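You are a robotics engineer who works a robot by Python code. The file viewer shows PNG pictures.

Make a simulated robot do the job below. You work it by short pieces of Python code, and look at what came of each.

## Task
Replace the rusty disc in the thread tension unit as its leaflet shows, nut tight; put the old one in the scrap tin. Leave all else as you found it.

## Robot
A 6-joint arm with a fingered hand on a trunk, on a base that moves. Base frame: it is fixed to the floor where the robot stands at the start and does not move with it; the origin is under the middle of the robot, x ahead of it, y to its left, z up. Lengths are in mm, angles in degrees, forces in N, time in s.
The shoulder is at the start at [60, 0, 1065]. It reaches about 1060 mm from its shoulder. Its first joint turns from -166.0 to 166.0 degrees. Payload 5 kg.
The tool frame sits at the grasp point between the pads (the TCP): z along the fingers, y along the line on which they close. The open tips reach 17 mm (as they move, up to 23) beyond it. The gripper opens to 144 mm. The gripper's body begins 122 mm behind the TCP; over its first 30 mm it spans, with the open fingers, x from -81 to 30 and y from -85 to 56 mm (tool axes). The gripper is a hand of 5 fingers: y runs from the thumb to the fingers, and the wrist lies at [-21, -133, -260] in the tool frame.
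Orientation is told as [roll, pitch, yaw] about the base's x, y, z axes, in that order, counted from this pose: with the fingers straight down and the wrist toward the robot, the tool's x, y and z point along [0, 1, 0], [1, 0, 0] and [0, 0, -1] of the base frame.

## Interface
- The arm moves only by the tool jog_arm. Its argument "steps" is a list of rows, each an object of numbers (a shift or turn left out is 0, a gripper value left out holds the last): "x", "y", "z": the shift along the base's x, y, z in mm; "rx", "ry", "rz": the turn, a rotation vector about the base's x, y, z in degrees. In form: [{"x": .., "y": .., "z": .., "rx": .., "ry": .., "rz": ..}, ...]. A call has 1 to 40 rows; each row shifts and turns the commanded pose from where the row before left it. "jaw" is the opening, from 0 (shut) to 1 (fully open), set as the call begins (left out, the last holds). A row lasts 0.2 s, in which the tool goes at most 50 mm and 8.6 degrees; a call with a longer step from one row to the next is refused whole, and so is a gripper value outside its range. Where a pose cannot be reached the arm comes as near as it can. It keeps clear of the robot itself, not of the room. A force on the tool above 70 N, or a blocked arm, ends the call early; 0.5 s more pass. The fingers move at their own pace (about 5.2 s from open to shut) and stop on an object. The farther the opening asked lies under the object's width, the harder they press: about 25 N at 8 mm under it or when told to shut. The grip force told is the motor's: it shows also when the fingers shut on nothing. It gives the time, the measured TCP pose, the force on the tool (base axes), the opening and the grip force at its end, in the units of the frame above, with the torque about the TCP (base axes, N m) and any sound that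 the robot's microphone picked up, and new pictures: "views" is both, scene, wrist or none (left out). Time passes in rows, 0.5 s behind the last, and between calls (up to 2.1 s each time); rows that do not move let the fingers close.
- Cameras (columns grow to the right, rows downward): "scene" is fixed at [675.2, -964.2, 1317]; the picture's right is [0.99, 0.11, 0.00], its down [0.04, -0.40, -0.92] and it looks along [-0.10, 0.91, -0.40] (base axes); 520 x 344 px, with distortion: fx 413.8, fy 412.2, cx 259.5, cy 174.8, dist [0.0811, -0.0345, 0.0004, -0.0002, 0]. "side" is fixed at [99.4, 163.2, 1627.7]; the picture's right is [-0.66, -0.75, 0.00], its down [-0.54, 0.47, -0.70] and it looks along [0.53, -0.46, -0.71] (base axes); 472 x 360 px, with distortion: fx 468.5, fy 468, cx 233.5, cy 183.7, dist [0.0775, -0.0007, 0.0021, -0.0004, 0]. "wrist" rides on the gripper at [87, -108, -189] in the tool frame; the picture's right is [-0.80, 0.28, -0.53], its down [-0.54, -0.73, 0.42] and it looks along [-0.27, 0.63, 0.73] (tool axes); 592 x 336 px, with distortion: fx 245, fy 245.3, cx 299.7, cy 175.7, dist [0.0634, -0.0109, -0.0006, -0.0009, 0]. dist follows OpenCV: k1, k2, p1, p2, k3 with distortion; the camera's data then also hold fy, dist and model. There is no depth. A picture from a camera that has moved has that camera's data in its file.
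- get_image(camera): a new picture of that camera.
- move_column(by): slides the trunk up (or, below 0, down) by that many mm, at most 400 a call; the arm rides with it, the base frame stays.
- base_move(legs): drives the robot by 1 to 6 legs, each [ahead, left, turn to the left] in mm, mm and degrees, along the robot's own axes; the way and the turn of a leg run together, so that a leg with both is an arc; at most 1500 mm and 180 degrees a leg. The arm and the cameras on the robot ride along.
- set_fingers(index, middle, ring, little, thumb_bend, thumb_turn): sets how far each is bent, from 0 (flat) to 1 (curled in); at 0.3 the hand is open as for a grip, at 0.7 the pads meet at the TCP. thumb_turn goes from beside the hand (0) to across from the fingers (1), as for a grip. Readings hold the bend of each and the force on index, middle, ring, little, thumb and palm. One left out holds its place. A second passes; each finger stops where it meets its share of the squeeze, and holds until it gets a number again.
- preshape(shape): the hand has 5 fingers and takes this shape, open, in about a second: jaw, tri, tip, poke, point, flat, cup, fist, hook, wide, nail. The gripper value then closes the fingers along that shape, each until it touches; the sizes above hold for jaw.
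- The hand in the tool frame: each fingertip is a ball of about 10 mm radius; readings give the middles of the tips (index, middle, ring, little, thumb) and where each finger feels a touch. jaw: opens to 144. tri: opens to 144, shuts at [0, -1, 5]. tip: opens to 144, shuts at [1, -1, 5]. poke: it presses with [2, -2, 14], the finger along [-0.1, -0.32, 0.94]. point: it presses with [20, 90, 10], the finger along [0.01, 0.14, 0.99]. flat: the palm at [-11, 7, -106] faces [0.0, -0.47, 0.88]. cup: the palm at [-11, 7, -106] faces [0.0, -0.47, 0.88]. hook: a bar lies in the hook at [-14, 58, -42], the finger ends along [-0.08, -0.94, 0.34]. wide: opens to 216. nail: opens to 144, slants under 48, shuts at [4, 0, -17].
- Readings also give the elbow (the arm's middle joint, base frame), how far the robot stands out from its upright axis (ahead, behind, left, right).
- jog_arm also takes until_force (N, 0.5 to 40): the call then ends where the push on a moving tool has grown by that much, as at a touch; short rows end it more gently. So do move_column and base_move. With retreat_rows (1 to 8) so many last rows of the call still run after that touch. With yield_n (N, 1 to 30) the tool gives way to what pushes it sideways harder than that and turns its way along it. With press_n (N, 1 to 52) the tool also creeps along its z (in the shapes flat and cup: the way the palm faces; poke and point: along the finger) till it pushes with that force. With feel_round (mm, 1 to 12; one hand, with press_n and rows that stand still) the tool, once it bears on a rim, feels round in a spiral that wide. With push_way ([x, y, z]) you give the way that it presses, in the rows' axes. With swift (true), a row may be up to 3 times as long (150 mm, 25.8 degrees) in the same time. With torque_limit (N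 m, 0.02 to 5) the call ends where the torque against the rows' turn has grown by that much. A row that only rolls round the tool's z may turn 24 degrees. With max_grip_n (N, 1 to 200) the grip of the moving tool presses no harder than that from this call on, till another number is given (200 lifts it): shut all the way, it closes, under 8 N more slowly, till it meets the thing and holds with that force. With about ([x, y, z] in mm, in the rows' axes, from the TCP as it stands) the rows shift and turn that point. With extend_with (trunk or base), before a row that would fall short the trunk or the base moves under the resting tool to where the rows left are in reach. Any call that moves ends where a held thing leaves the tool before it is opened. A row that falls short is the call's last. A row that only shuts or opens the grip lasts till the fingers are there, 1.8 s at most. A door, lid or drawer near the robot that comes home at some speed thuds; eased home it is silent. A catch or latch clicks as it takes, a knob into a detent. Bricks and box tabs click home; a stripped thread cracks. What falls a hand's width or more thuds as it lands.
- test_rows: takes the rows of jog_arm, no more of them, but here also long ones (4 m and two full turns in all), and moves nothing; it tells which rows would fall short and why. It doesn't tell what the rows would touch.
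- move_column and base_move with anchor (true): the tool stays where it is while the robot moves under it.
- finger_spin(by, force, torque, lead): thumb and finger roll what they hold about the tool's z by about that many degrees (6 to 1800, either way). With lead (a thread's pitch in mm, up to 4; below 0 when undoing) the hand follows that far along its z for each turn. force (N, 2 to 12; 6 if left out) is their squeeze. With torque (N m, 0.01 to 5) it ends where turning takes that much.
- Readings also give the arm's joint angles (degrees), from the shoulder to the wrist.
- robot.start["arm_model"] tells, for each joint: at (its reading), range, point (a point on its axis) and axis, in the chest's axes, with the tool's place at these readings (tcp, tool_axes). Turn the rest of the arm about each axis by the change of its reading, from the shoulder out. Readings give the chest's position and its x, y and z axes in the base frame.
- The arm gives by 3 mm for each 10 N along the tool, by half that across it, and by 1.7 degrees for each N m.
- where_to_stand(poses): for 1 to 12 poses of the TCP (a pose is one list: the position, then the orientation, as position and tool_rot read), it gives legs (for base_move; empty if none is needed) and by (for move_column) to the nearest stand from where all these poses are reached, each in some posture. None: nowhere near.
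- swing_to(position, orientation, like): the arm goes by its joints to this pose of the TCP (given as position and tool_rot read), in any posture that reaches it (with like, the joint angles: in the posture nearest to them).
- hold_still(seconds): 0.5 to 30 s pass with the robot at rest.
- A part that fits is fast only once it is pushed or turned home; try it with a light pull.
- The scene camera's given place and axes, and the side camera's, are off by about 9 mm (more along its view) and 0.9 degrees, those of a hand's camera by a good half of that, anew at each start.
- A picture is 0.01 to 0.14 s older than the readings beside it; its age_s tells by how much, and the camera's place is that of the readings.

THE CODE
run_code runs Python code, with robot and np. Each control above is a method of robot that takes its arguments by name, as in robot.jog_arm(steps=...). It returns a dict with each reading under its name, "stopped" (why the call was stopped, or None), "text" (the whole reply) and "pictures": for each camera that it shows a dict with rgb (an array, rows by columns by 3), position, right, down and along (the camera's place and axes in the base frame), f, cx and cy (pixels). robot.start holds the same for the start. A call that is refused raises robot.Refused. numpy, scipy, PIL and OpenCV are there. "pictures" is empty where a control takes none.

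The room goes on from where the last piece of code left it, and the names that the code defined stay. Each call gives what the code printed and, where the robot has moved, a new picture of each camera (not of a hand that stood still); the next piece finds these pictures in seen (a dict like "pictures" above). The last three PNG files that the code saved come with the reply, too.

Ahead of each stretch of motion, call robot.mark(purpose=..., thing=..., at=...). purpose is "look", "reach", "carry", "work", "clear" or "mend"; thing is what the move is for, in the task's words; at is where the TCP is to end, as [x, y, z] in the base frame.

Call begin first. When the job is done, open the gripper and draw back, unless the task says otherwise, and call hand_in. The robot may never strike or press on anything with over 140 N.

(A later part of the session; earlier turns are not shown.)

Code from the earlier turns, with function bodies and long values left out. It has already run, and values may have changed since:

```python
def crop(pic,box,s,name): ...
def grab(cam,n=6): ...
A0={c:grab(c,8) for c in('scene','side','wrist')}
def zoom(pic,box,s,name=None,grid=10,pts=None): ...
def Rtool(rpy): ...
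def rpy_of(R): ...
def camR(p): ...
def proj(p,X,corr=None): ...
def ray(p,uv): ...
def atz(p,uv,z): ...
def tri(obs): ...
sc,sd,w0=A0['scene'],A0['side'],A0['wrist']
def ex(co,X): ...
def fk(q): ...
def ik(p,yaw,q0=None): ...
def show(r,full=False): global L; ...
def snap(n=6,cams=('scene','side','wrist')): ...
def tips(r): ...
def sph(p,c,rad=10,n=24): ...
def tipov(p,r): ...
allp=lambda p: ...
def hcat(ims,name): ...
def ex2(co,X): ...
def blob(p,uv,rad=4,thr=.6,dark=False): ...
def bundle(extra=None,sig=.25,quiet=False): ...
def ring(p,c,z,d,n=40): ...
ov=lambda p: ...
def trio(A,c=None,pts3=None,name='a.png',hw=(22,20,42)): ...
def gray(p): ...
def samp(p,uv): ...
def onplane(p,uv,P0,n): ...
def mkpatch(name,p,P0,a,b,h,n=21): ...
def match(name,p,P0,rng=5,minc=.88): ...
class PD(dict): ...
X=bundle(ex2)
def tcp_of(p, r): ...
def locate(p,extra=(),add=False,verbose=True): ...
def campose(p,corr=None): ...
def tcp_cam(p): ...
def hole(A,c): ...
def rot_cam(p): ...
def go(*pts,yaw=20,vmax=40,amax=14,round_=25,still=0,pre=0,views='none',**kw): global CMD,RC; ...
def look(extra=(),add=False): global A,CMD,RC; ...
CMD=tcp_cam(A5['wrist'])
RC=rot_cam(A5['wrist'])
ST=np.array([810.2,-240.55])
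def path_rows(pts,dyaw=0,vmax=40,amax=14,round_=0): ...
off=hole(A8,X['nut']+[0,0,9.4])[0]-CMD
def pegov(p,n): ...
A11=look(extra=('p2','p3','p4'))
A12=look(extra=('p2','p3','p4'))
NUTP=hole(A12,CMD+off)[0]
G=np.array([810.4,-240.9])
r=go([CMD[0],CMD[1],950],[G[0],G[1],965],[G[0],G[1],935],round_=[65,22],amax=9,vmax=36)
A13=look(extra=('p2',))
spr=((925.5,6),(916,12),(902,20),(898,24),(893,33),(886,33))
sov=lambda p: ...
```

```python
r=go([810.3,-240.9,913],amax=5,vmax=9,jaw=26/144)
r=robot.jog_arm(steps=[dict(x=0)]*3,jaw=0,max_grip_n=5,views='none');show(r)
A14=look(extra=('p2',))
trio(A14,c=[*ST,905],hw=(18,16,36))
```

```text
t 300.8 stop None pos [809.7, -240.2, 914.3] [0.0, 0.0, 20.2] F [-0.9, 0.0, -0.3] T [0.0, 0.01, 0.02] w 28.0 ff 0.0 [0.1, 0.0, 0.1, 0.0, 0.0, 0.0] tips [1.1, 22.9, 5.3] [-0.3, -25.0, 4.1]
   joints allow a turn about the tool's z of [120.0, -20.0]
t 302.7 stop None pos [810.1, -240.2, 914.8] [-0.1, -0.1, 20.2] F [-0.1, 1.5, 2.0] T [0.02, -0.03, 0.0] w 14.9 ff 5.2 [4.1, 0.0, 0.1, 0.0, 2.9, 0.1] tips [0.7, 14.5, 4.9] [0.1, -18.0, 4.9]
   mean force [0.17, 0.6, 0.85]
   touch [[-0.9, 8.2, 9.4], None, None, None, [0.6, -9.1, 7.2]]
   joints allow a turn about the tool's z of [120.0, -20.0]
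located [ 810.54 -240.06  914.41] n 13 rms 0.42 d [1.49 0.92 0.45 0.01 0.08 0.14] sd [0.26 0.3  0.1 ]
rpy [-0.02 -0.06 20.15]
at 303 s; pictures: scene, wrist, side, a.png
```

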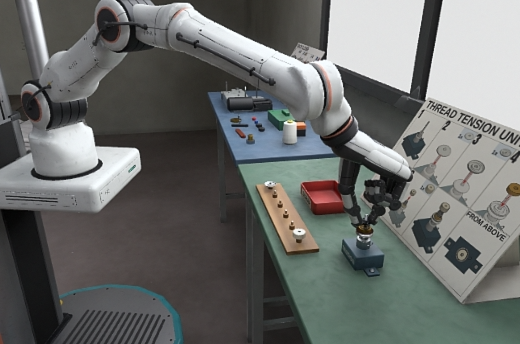

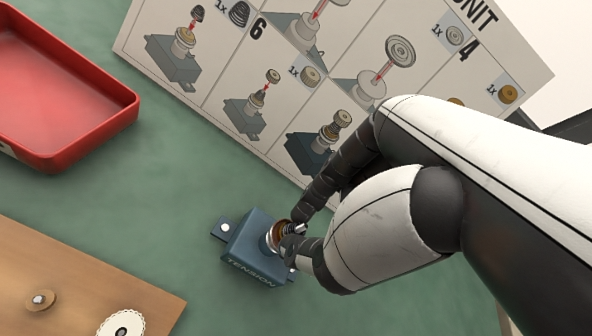

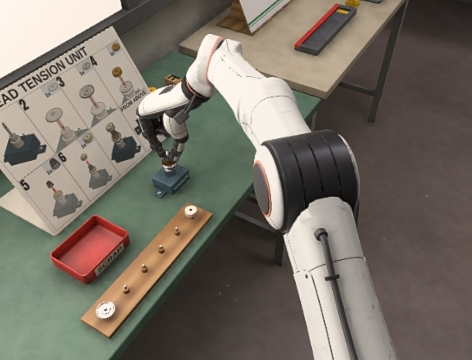

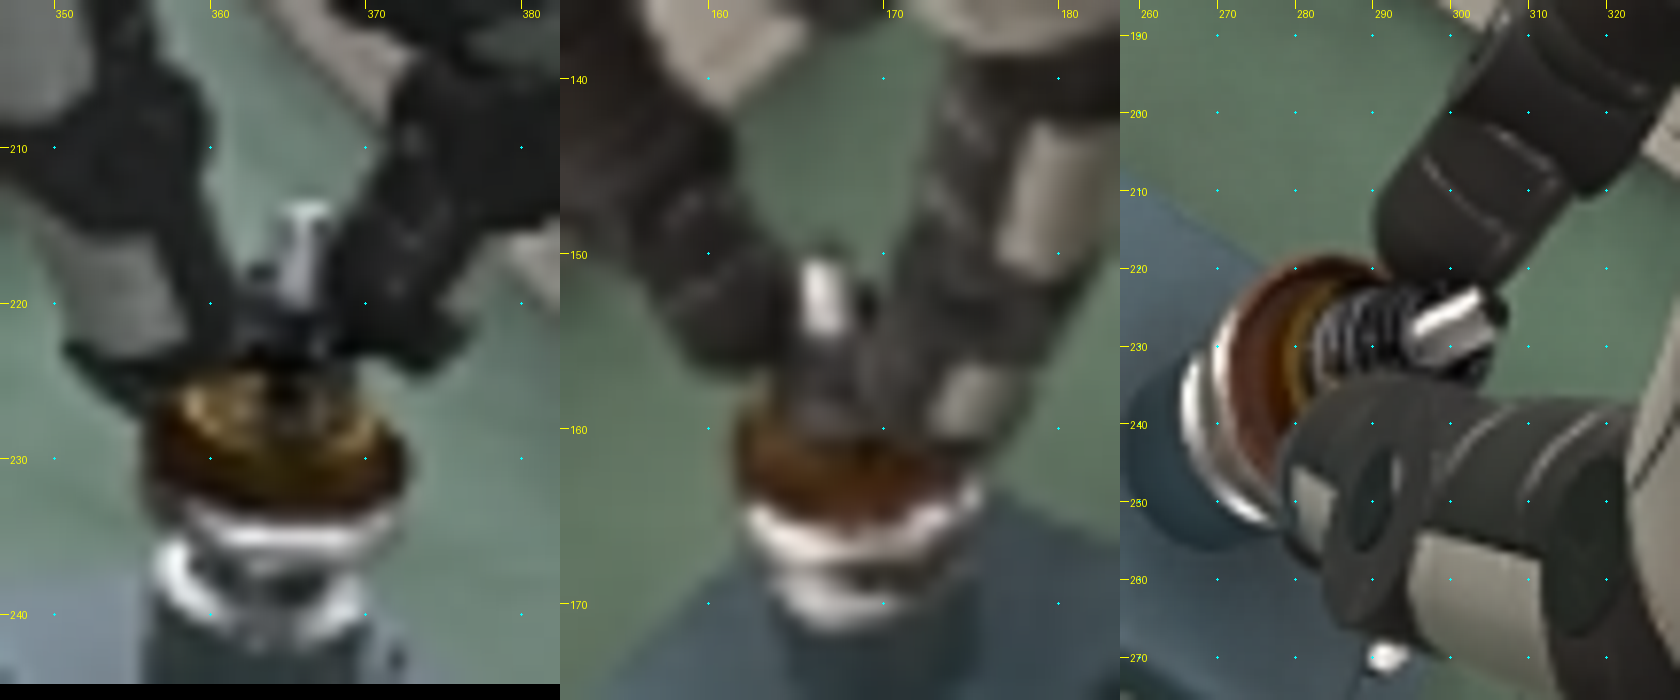

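```python
SPR_T=CMD.copy()
robot.mark(purpose='carry',thing='spring',at=[X['p2'][0],X['p2'][1],856])
r=go(CMD+[0,0,19],amax=3,vmax=6,yaw=None)
A15=look(extra=('p2',))
trio(A15,c=[*ST,915],hw=(18,16,36))
```

```text
t 304.0 stop None pos [810.3, -241.4, 933.4] [-0.1, 0.0, 20.2] F [0.2, 0.9, -0.5] T [0.02, 0.01, 0.0] w 12.8 ff 5.2 [4.1, 0.0, 0.0, 0.0, 3.9, 0.1] tips [1.5, 15.5, 5.9] [0.1, -18.0, 4.9]
   touch [[-0.9, 7.3, 6.9], None, None, None, [-1.5, -9.1, 4.8]]
   joints allow a turn about the tool's z of [110.0, -20.0]
located [ 810.76 -240.66  932.86] n 13 rms 0.31 d [-0.34 -0.3  -0.19 -0.05  0.01  0.1 ] sd [0.28 0.33 0.11]
rpy [-0.03 -0.07 20.15]
at 304 s; pictures: scene, wrist, side, a.png
```

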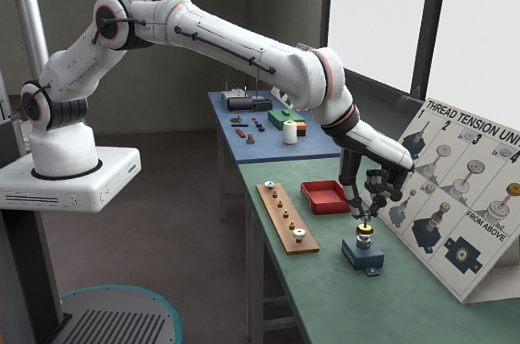

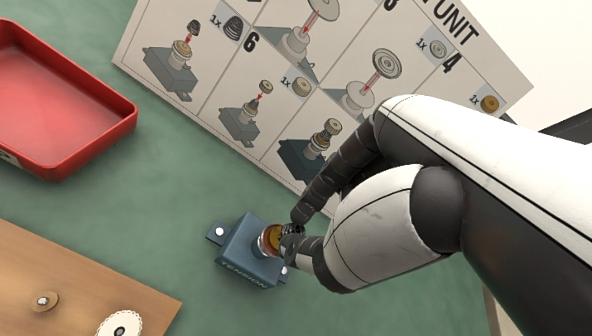

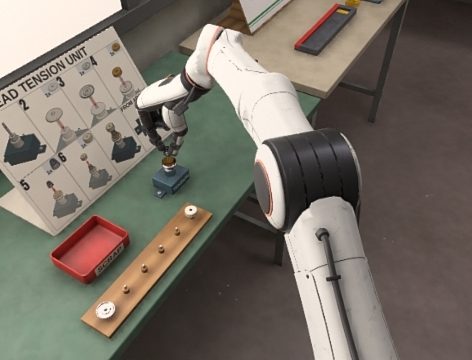

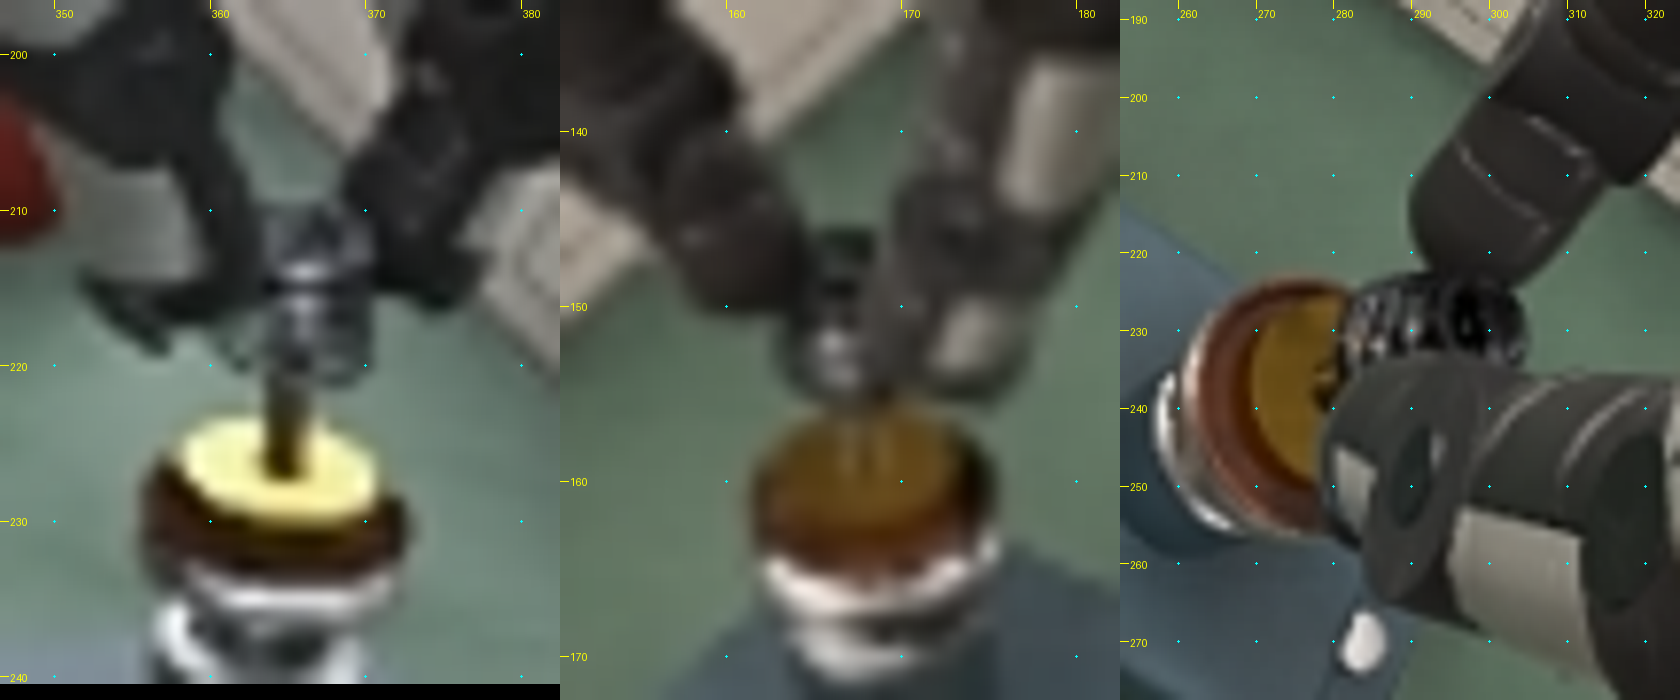

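```python
offS=np.r_[ST-CMD[:2],0];print(offS)
tg=np.r_[X['p2'][:2]-offS[:2],878]
r=go(CMD+[0,0,36],[tg[0],tg[1],960],tg,yaw=None,round_=[16,55],amax=4,vmax=28)
A16=look(extra=('p3','p4','p5'))
def sprov(p,T,dz=-18.5): return np.vstack([ring(p,T+offS,T[2]+dz,20,24),ring(p,T+offS,T[2]+dz+18,12,16)])
trio(A15,c=A15['T']-[0,0,14],hw=(14,13,28),pts3=lambda p:sprov(p,A15['T']),name='a.png')
trio(A16,c=CMD-[0,0,16],hw=(14,13,28),pts3=lambda p:np.vstack([sprov(p,CMD),pegov(p,'p2')]),name='b.png')
trio(A16,c=CMD-[0,0,16],hw=(14,13,28),name='c.png')
```

```text
[-0.56  0.11  0.  ]
t 306.5 stop stopped in row 11: the held thing left the tool; the commanded pose is now the measured one pos [679.6, -161.0, 946.0] [-0.3, -0.3, 20.3] F [-0.1, 0.3, 0.6] T [0.01, 0.01, 0.0] w 1.2 ff 0.1 [0.0, 0.1, 0.0, 0.0, 0.1, 0.0] tips [2.0, 9.9, 6.5] [0.0, -12.2, 4.0]
   joints allow a turn about the tool's z of [20.0, -80.0]
   heard thud
   stopped in row 11 the held thing left the tool; the commanded pose is now the measured one
located [ 680.24 -160.3   946.3 ] n 11 rms 0.29 d [0.35 0.07 0.13 0.02 0.03 0.03] sd [0.43 0.4  0.25]
rpy [-0.12 -0.13 20.11]
at 308 s; pictures: scene, wrist, side, a.png, b.png, c.png
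```

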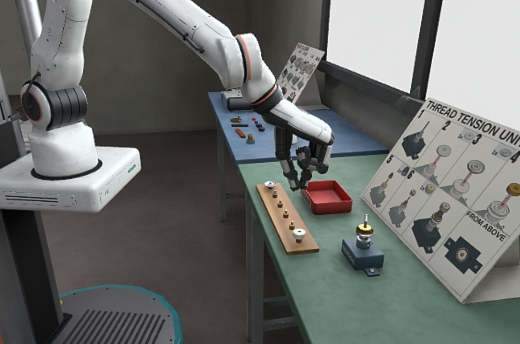

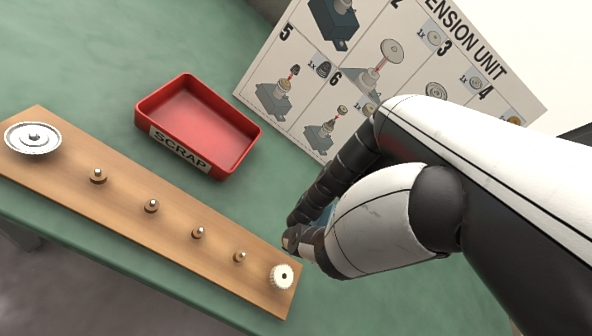

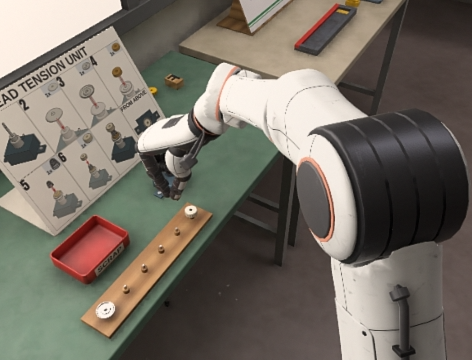

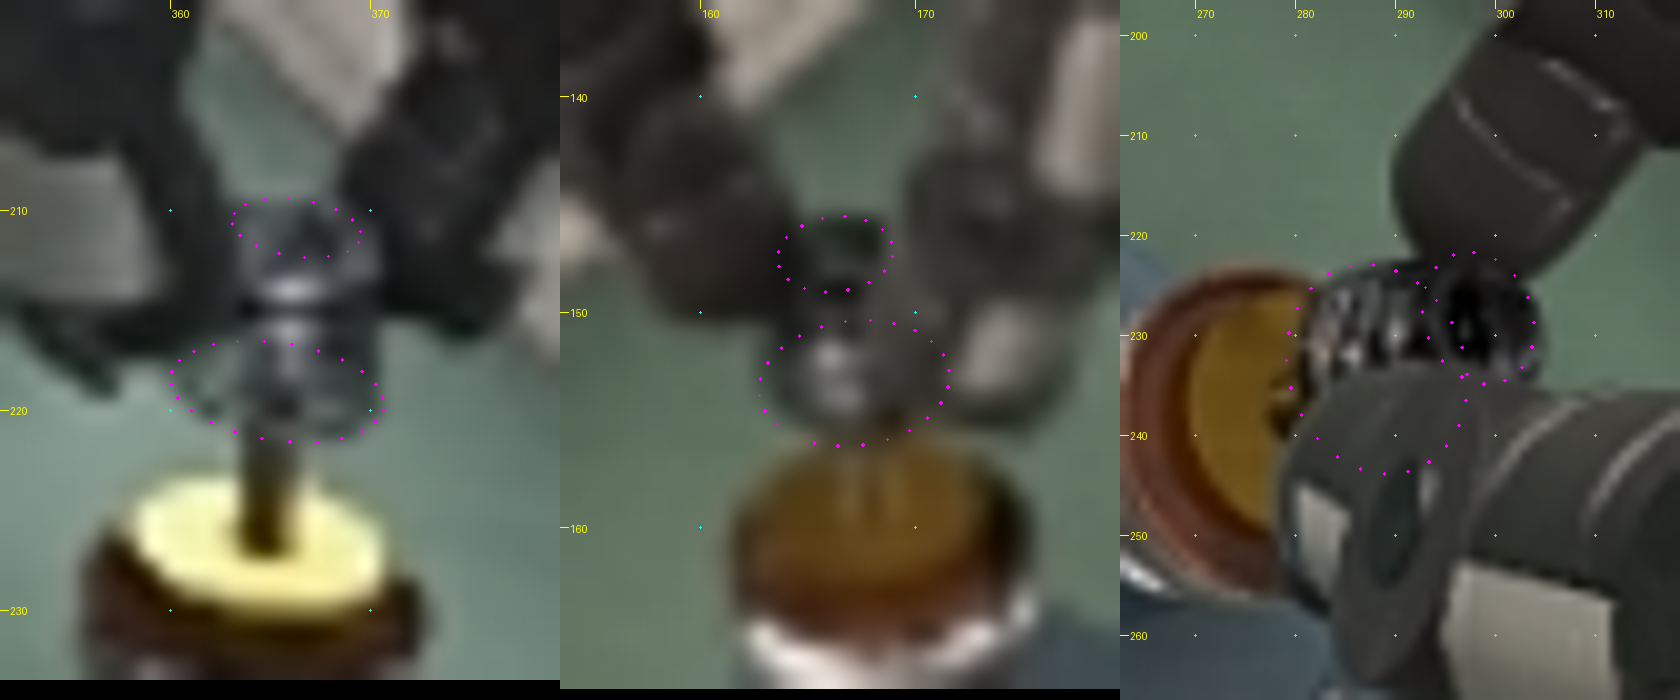

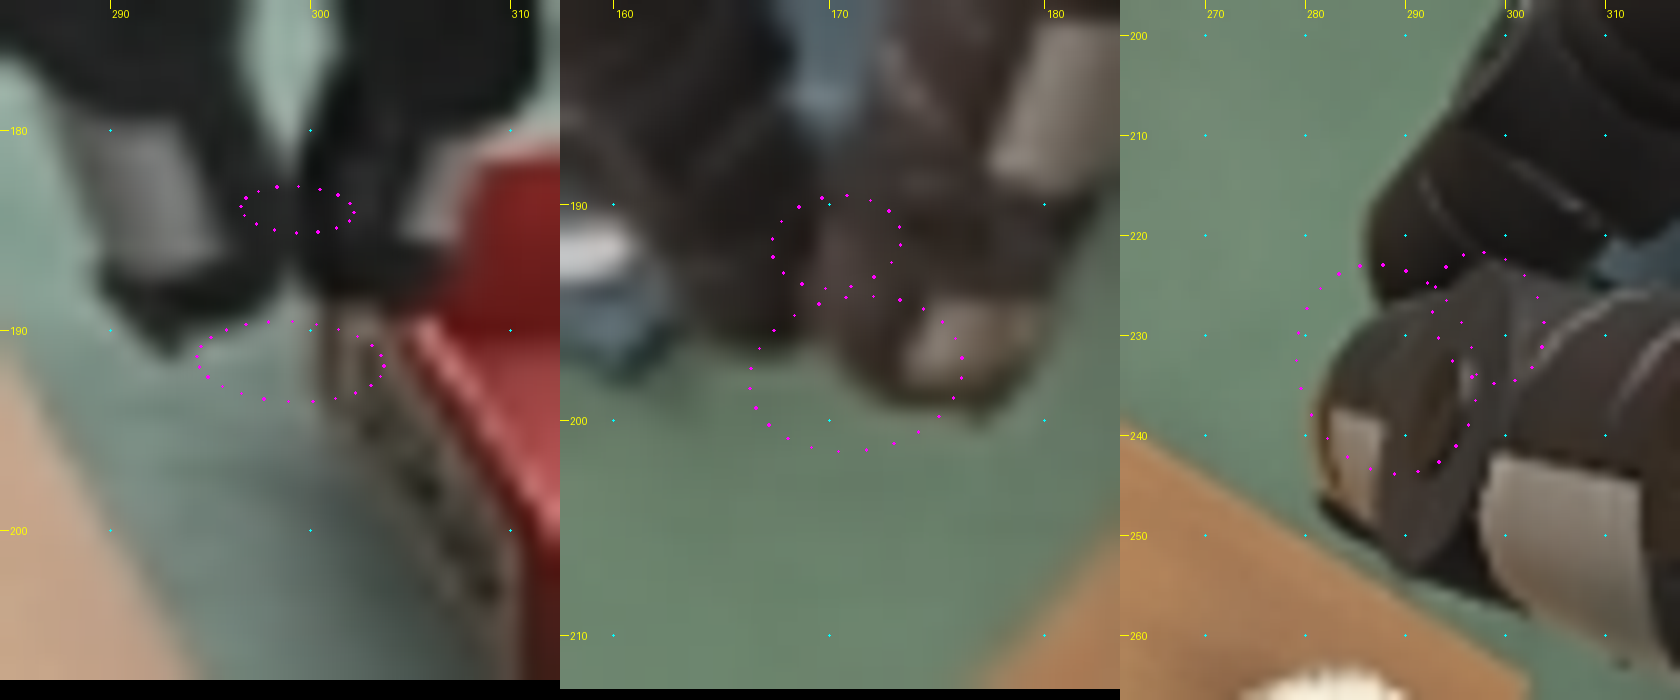

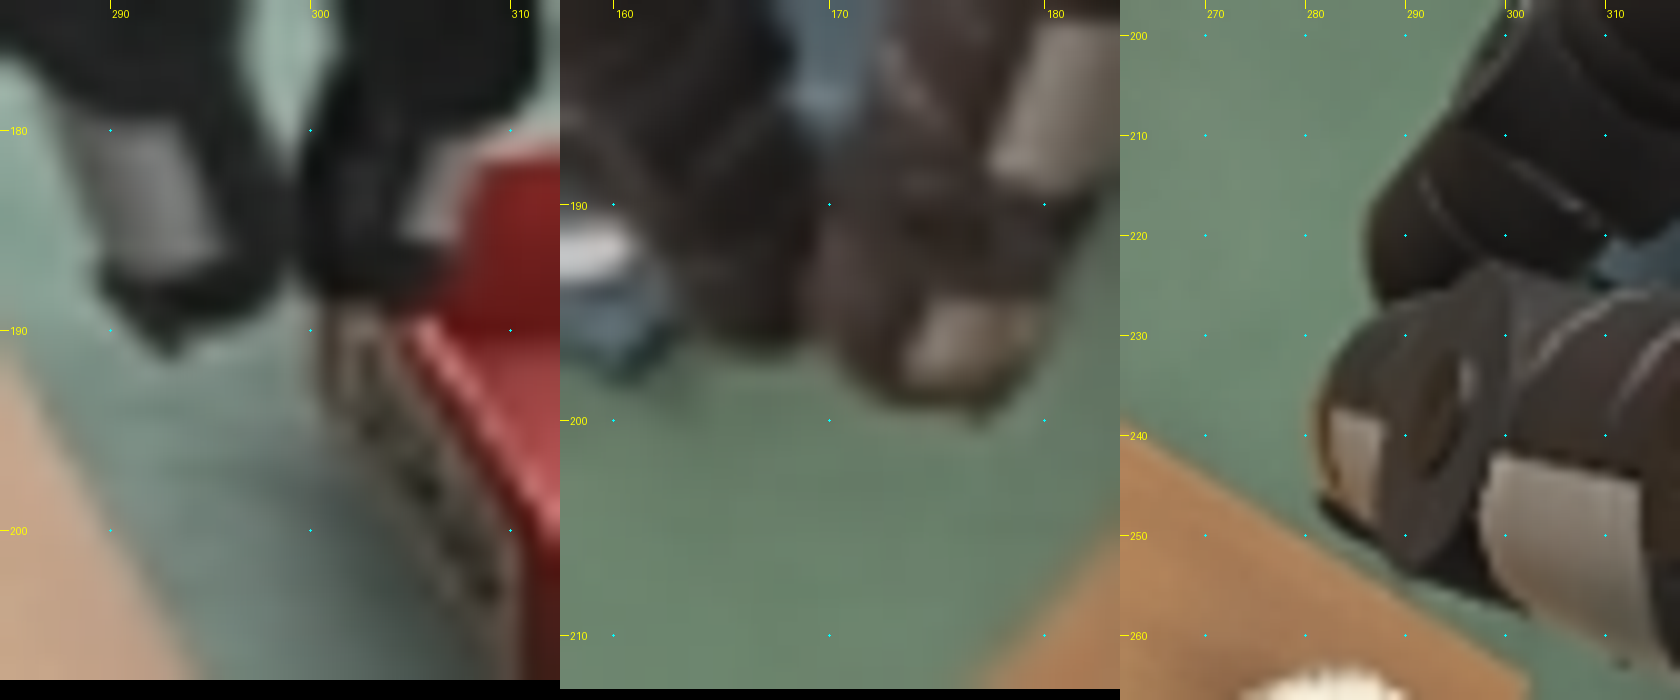

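```python
A17=snap()
def diff(a,b,k=4): return np.clip(np.abs(a['f64']-b['f64'])*k,0,255).astype(np.uint8)
hcat([zoom(diff(A17['scene'],A0['scene']),(0,0,520,344),2,grid=50),zoom(diff(A17['side'],A0['side']),(0,0,472,360),2,grid=50)],'a.png')
zoom(A17['scene'],(200,130,520,344),5,'b.png',grid=50)
zoom(A17['side'],(0,40,400,360),4,'c.png',grid=50)
```

```text
at 308 s; pictures: a.png, b.png, c.png
```

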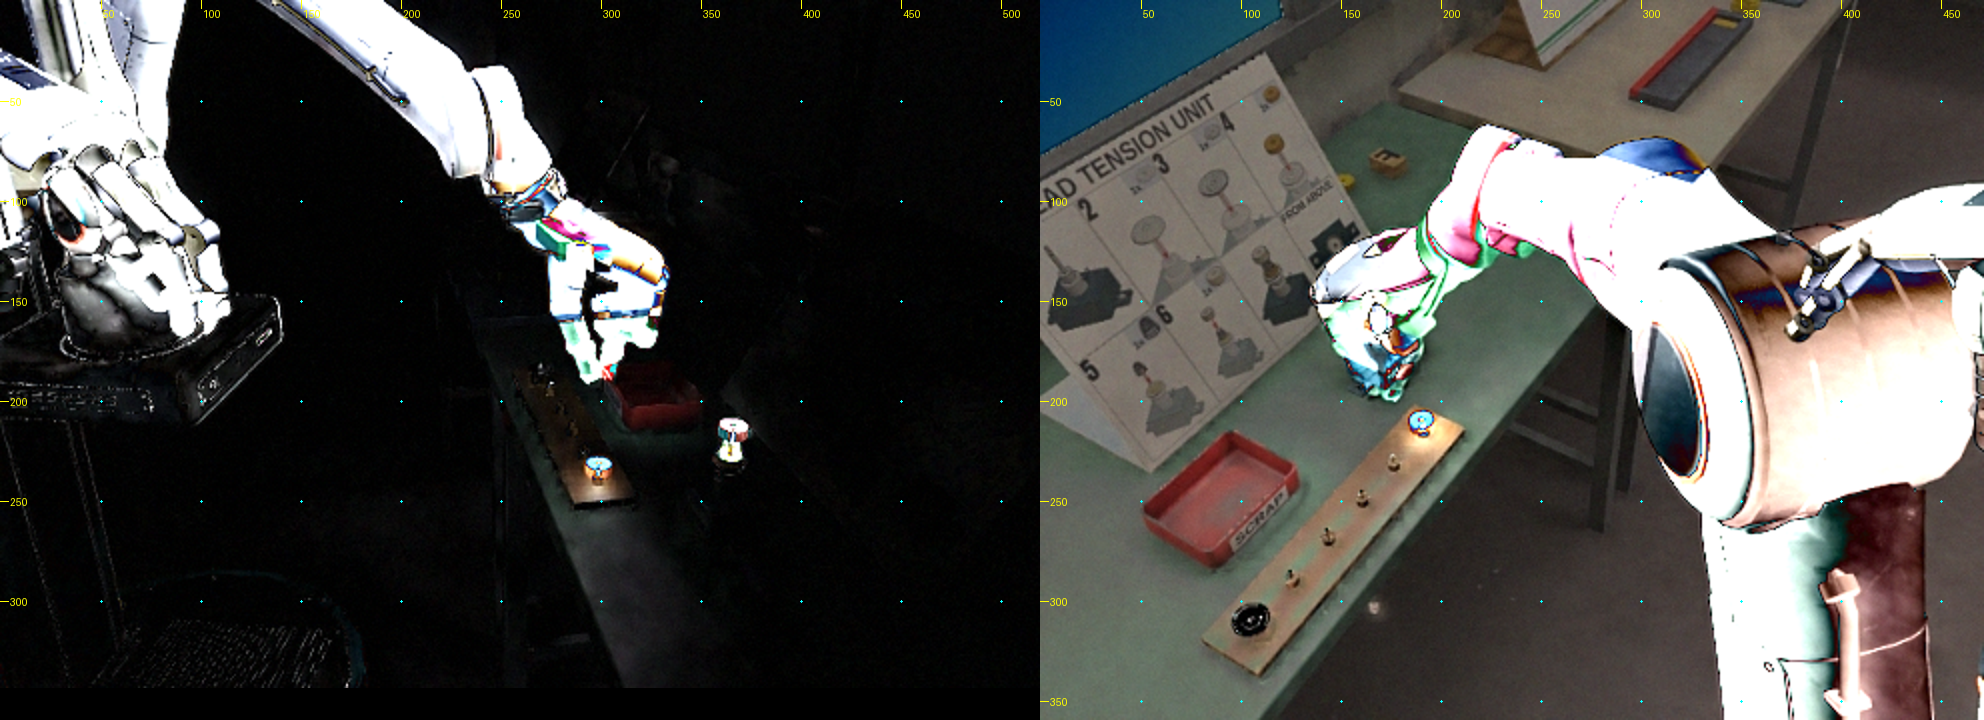

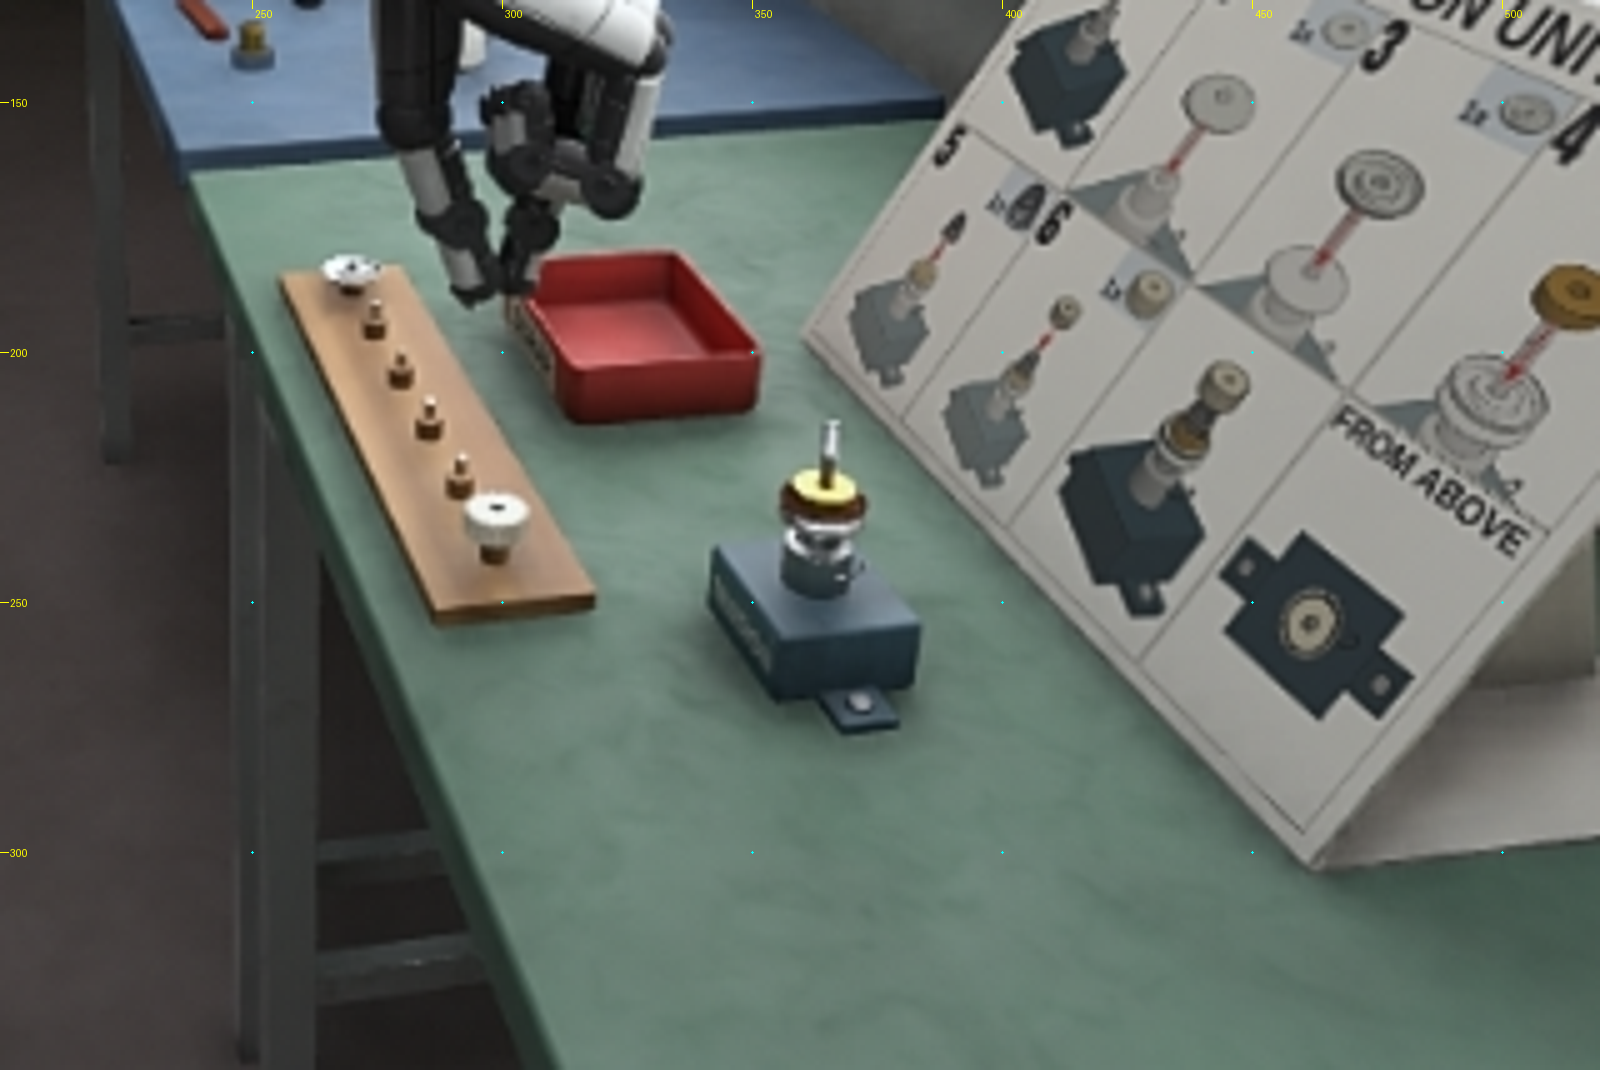

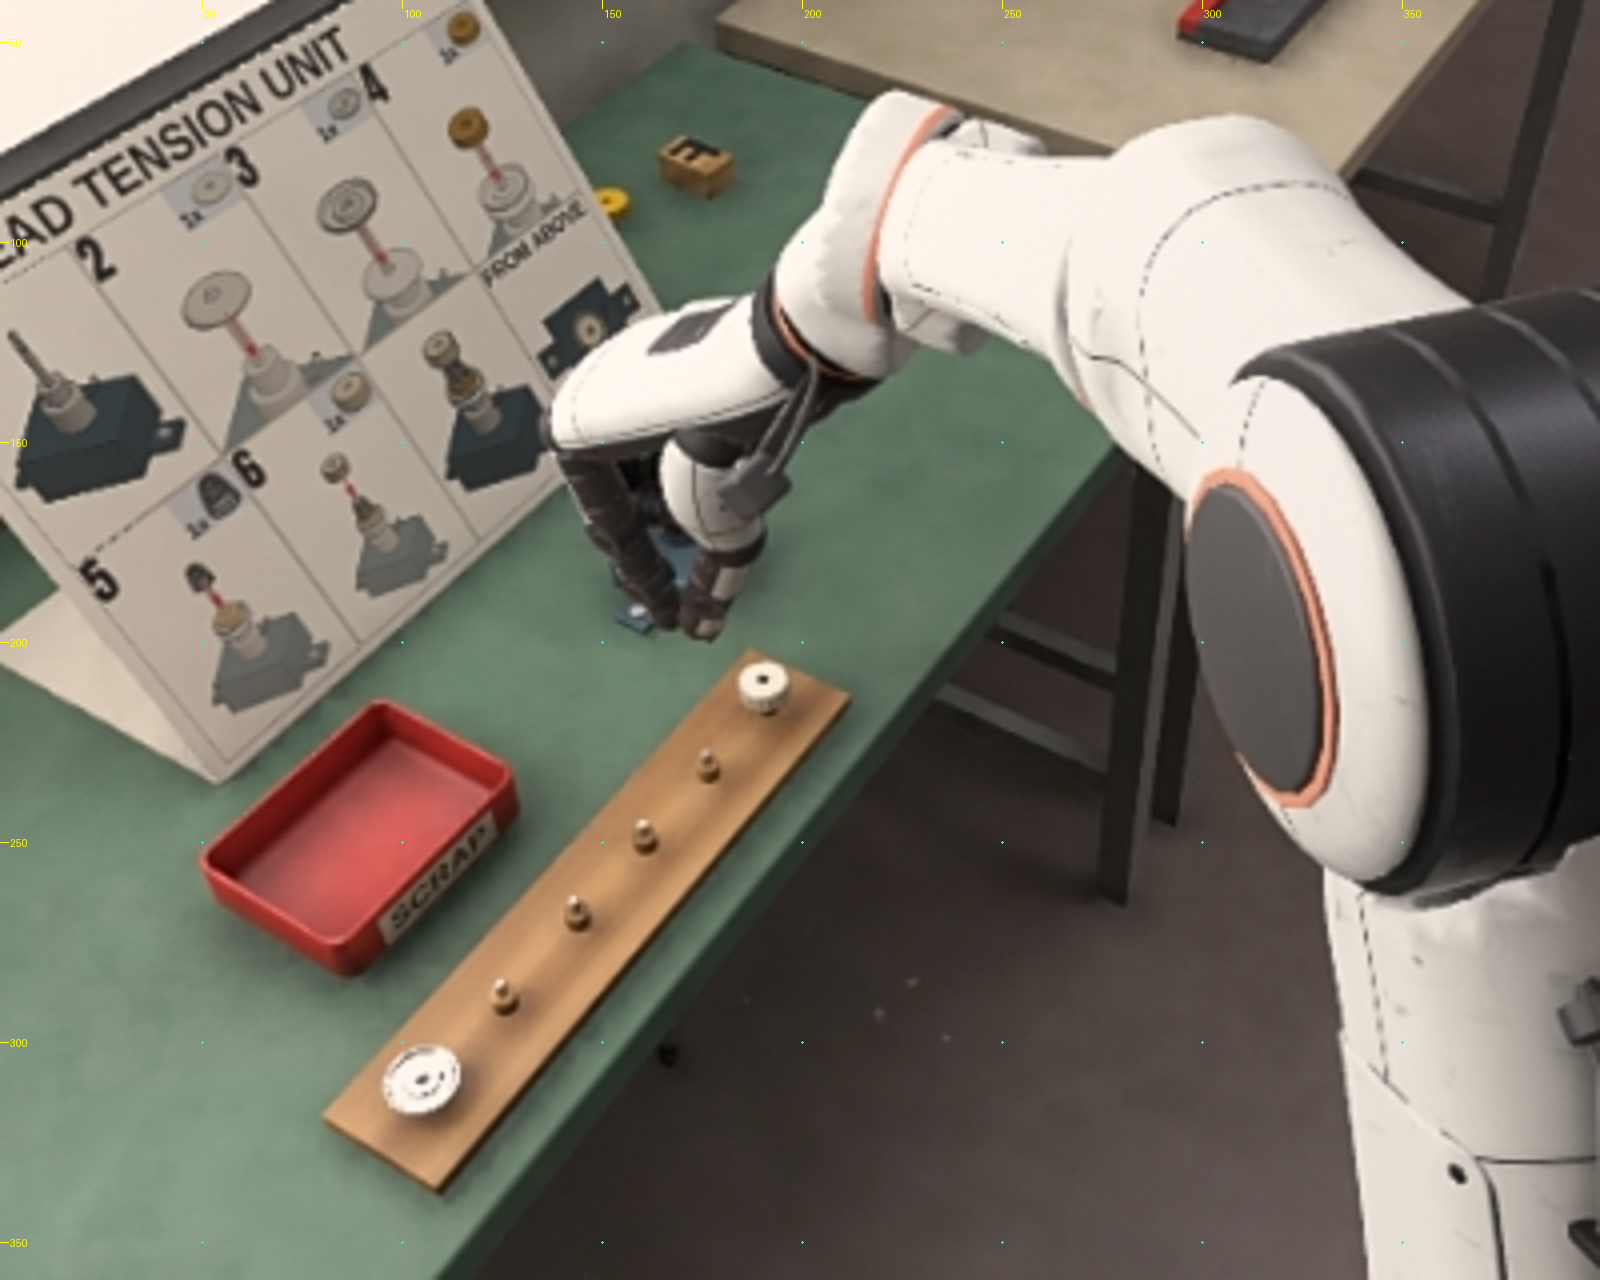

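```python
s17=A17['side']
uv=blob(s17,(166.3,303),5,thr=.3,dark=True);print(uv,atz(s17,uv,9),[atz(s17,uv,z) for z in(200,400,600,780)])
SP=atz(s17,uv,9)
print('scene',proj(sc,SP),'wrist',proj(A16['wrist'],SP),proj(w0,SP))
hcat([zoom(A_['side'],(150,285,185,320),16) for A_ in(A15,A16,A17)],'a.png')
print('edge',atz(sd,(120,343),823),atz(sd,(220,222),823),atz(sd,(320,100),823))
print('legs',atz(sd,(278,265),0),atz(sd,(291,245),0),atz(w0,(40,173),0),atz(w0,(58,82),0),atz(w0,(90,93),0),atz(w0,(273,224),0))
b=lambda p:np.clip(255*(p['f64']/255)**.55,0,255).astype(np.uint8)
zoom(b(A16['wrist']),(0,0,592,336),3,'b.png',grid=50)
zoom(b(w0),(0,0,592,336),3,'c.png',grid=50,pts=sph(w0,SP))
```

```text
[166.37 303.31] [ 996.86 -250.48    9.  ] [array([ 891.3 , -201.44,  200.  ]), array([ 780.77, -150.08,  400.  ]), array([670.23, -98.73, 600.  ]), array([570.76, -52.51, 780.  ])]
scene [[405.61 525.78]] wrist [[238.81 253.33]] [[211.79 160.42]]
edge [537.09  65.57 823.  ] [ 634.33 -247.47  823.  ] [ 796.97 -760.41  823.  ]
legs [ 842.07 -702.66    0.  ] [ 878.4  -817.29   -0.  ] [544.29 221.94   0.  ] [929.13 473.23   0.  ] [966.51 368.53   0.  ] [ 852.76 -738.88    0.  ]
at 308 s; pictures: a.png, b.png, c.png
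```

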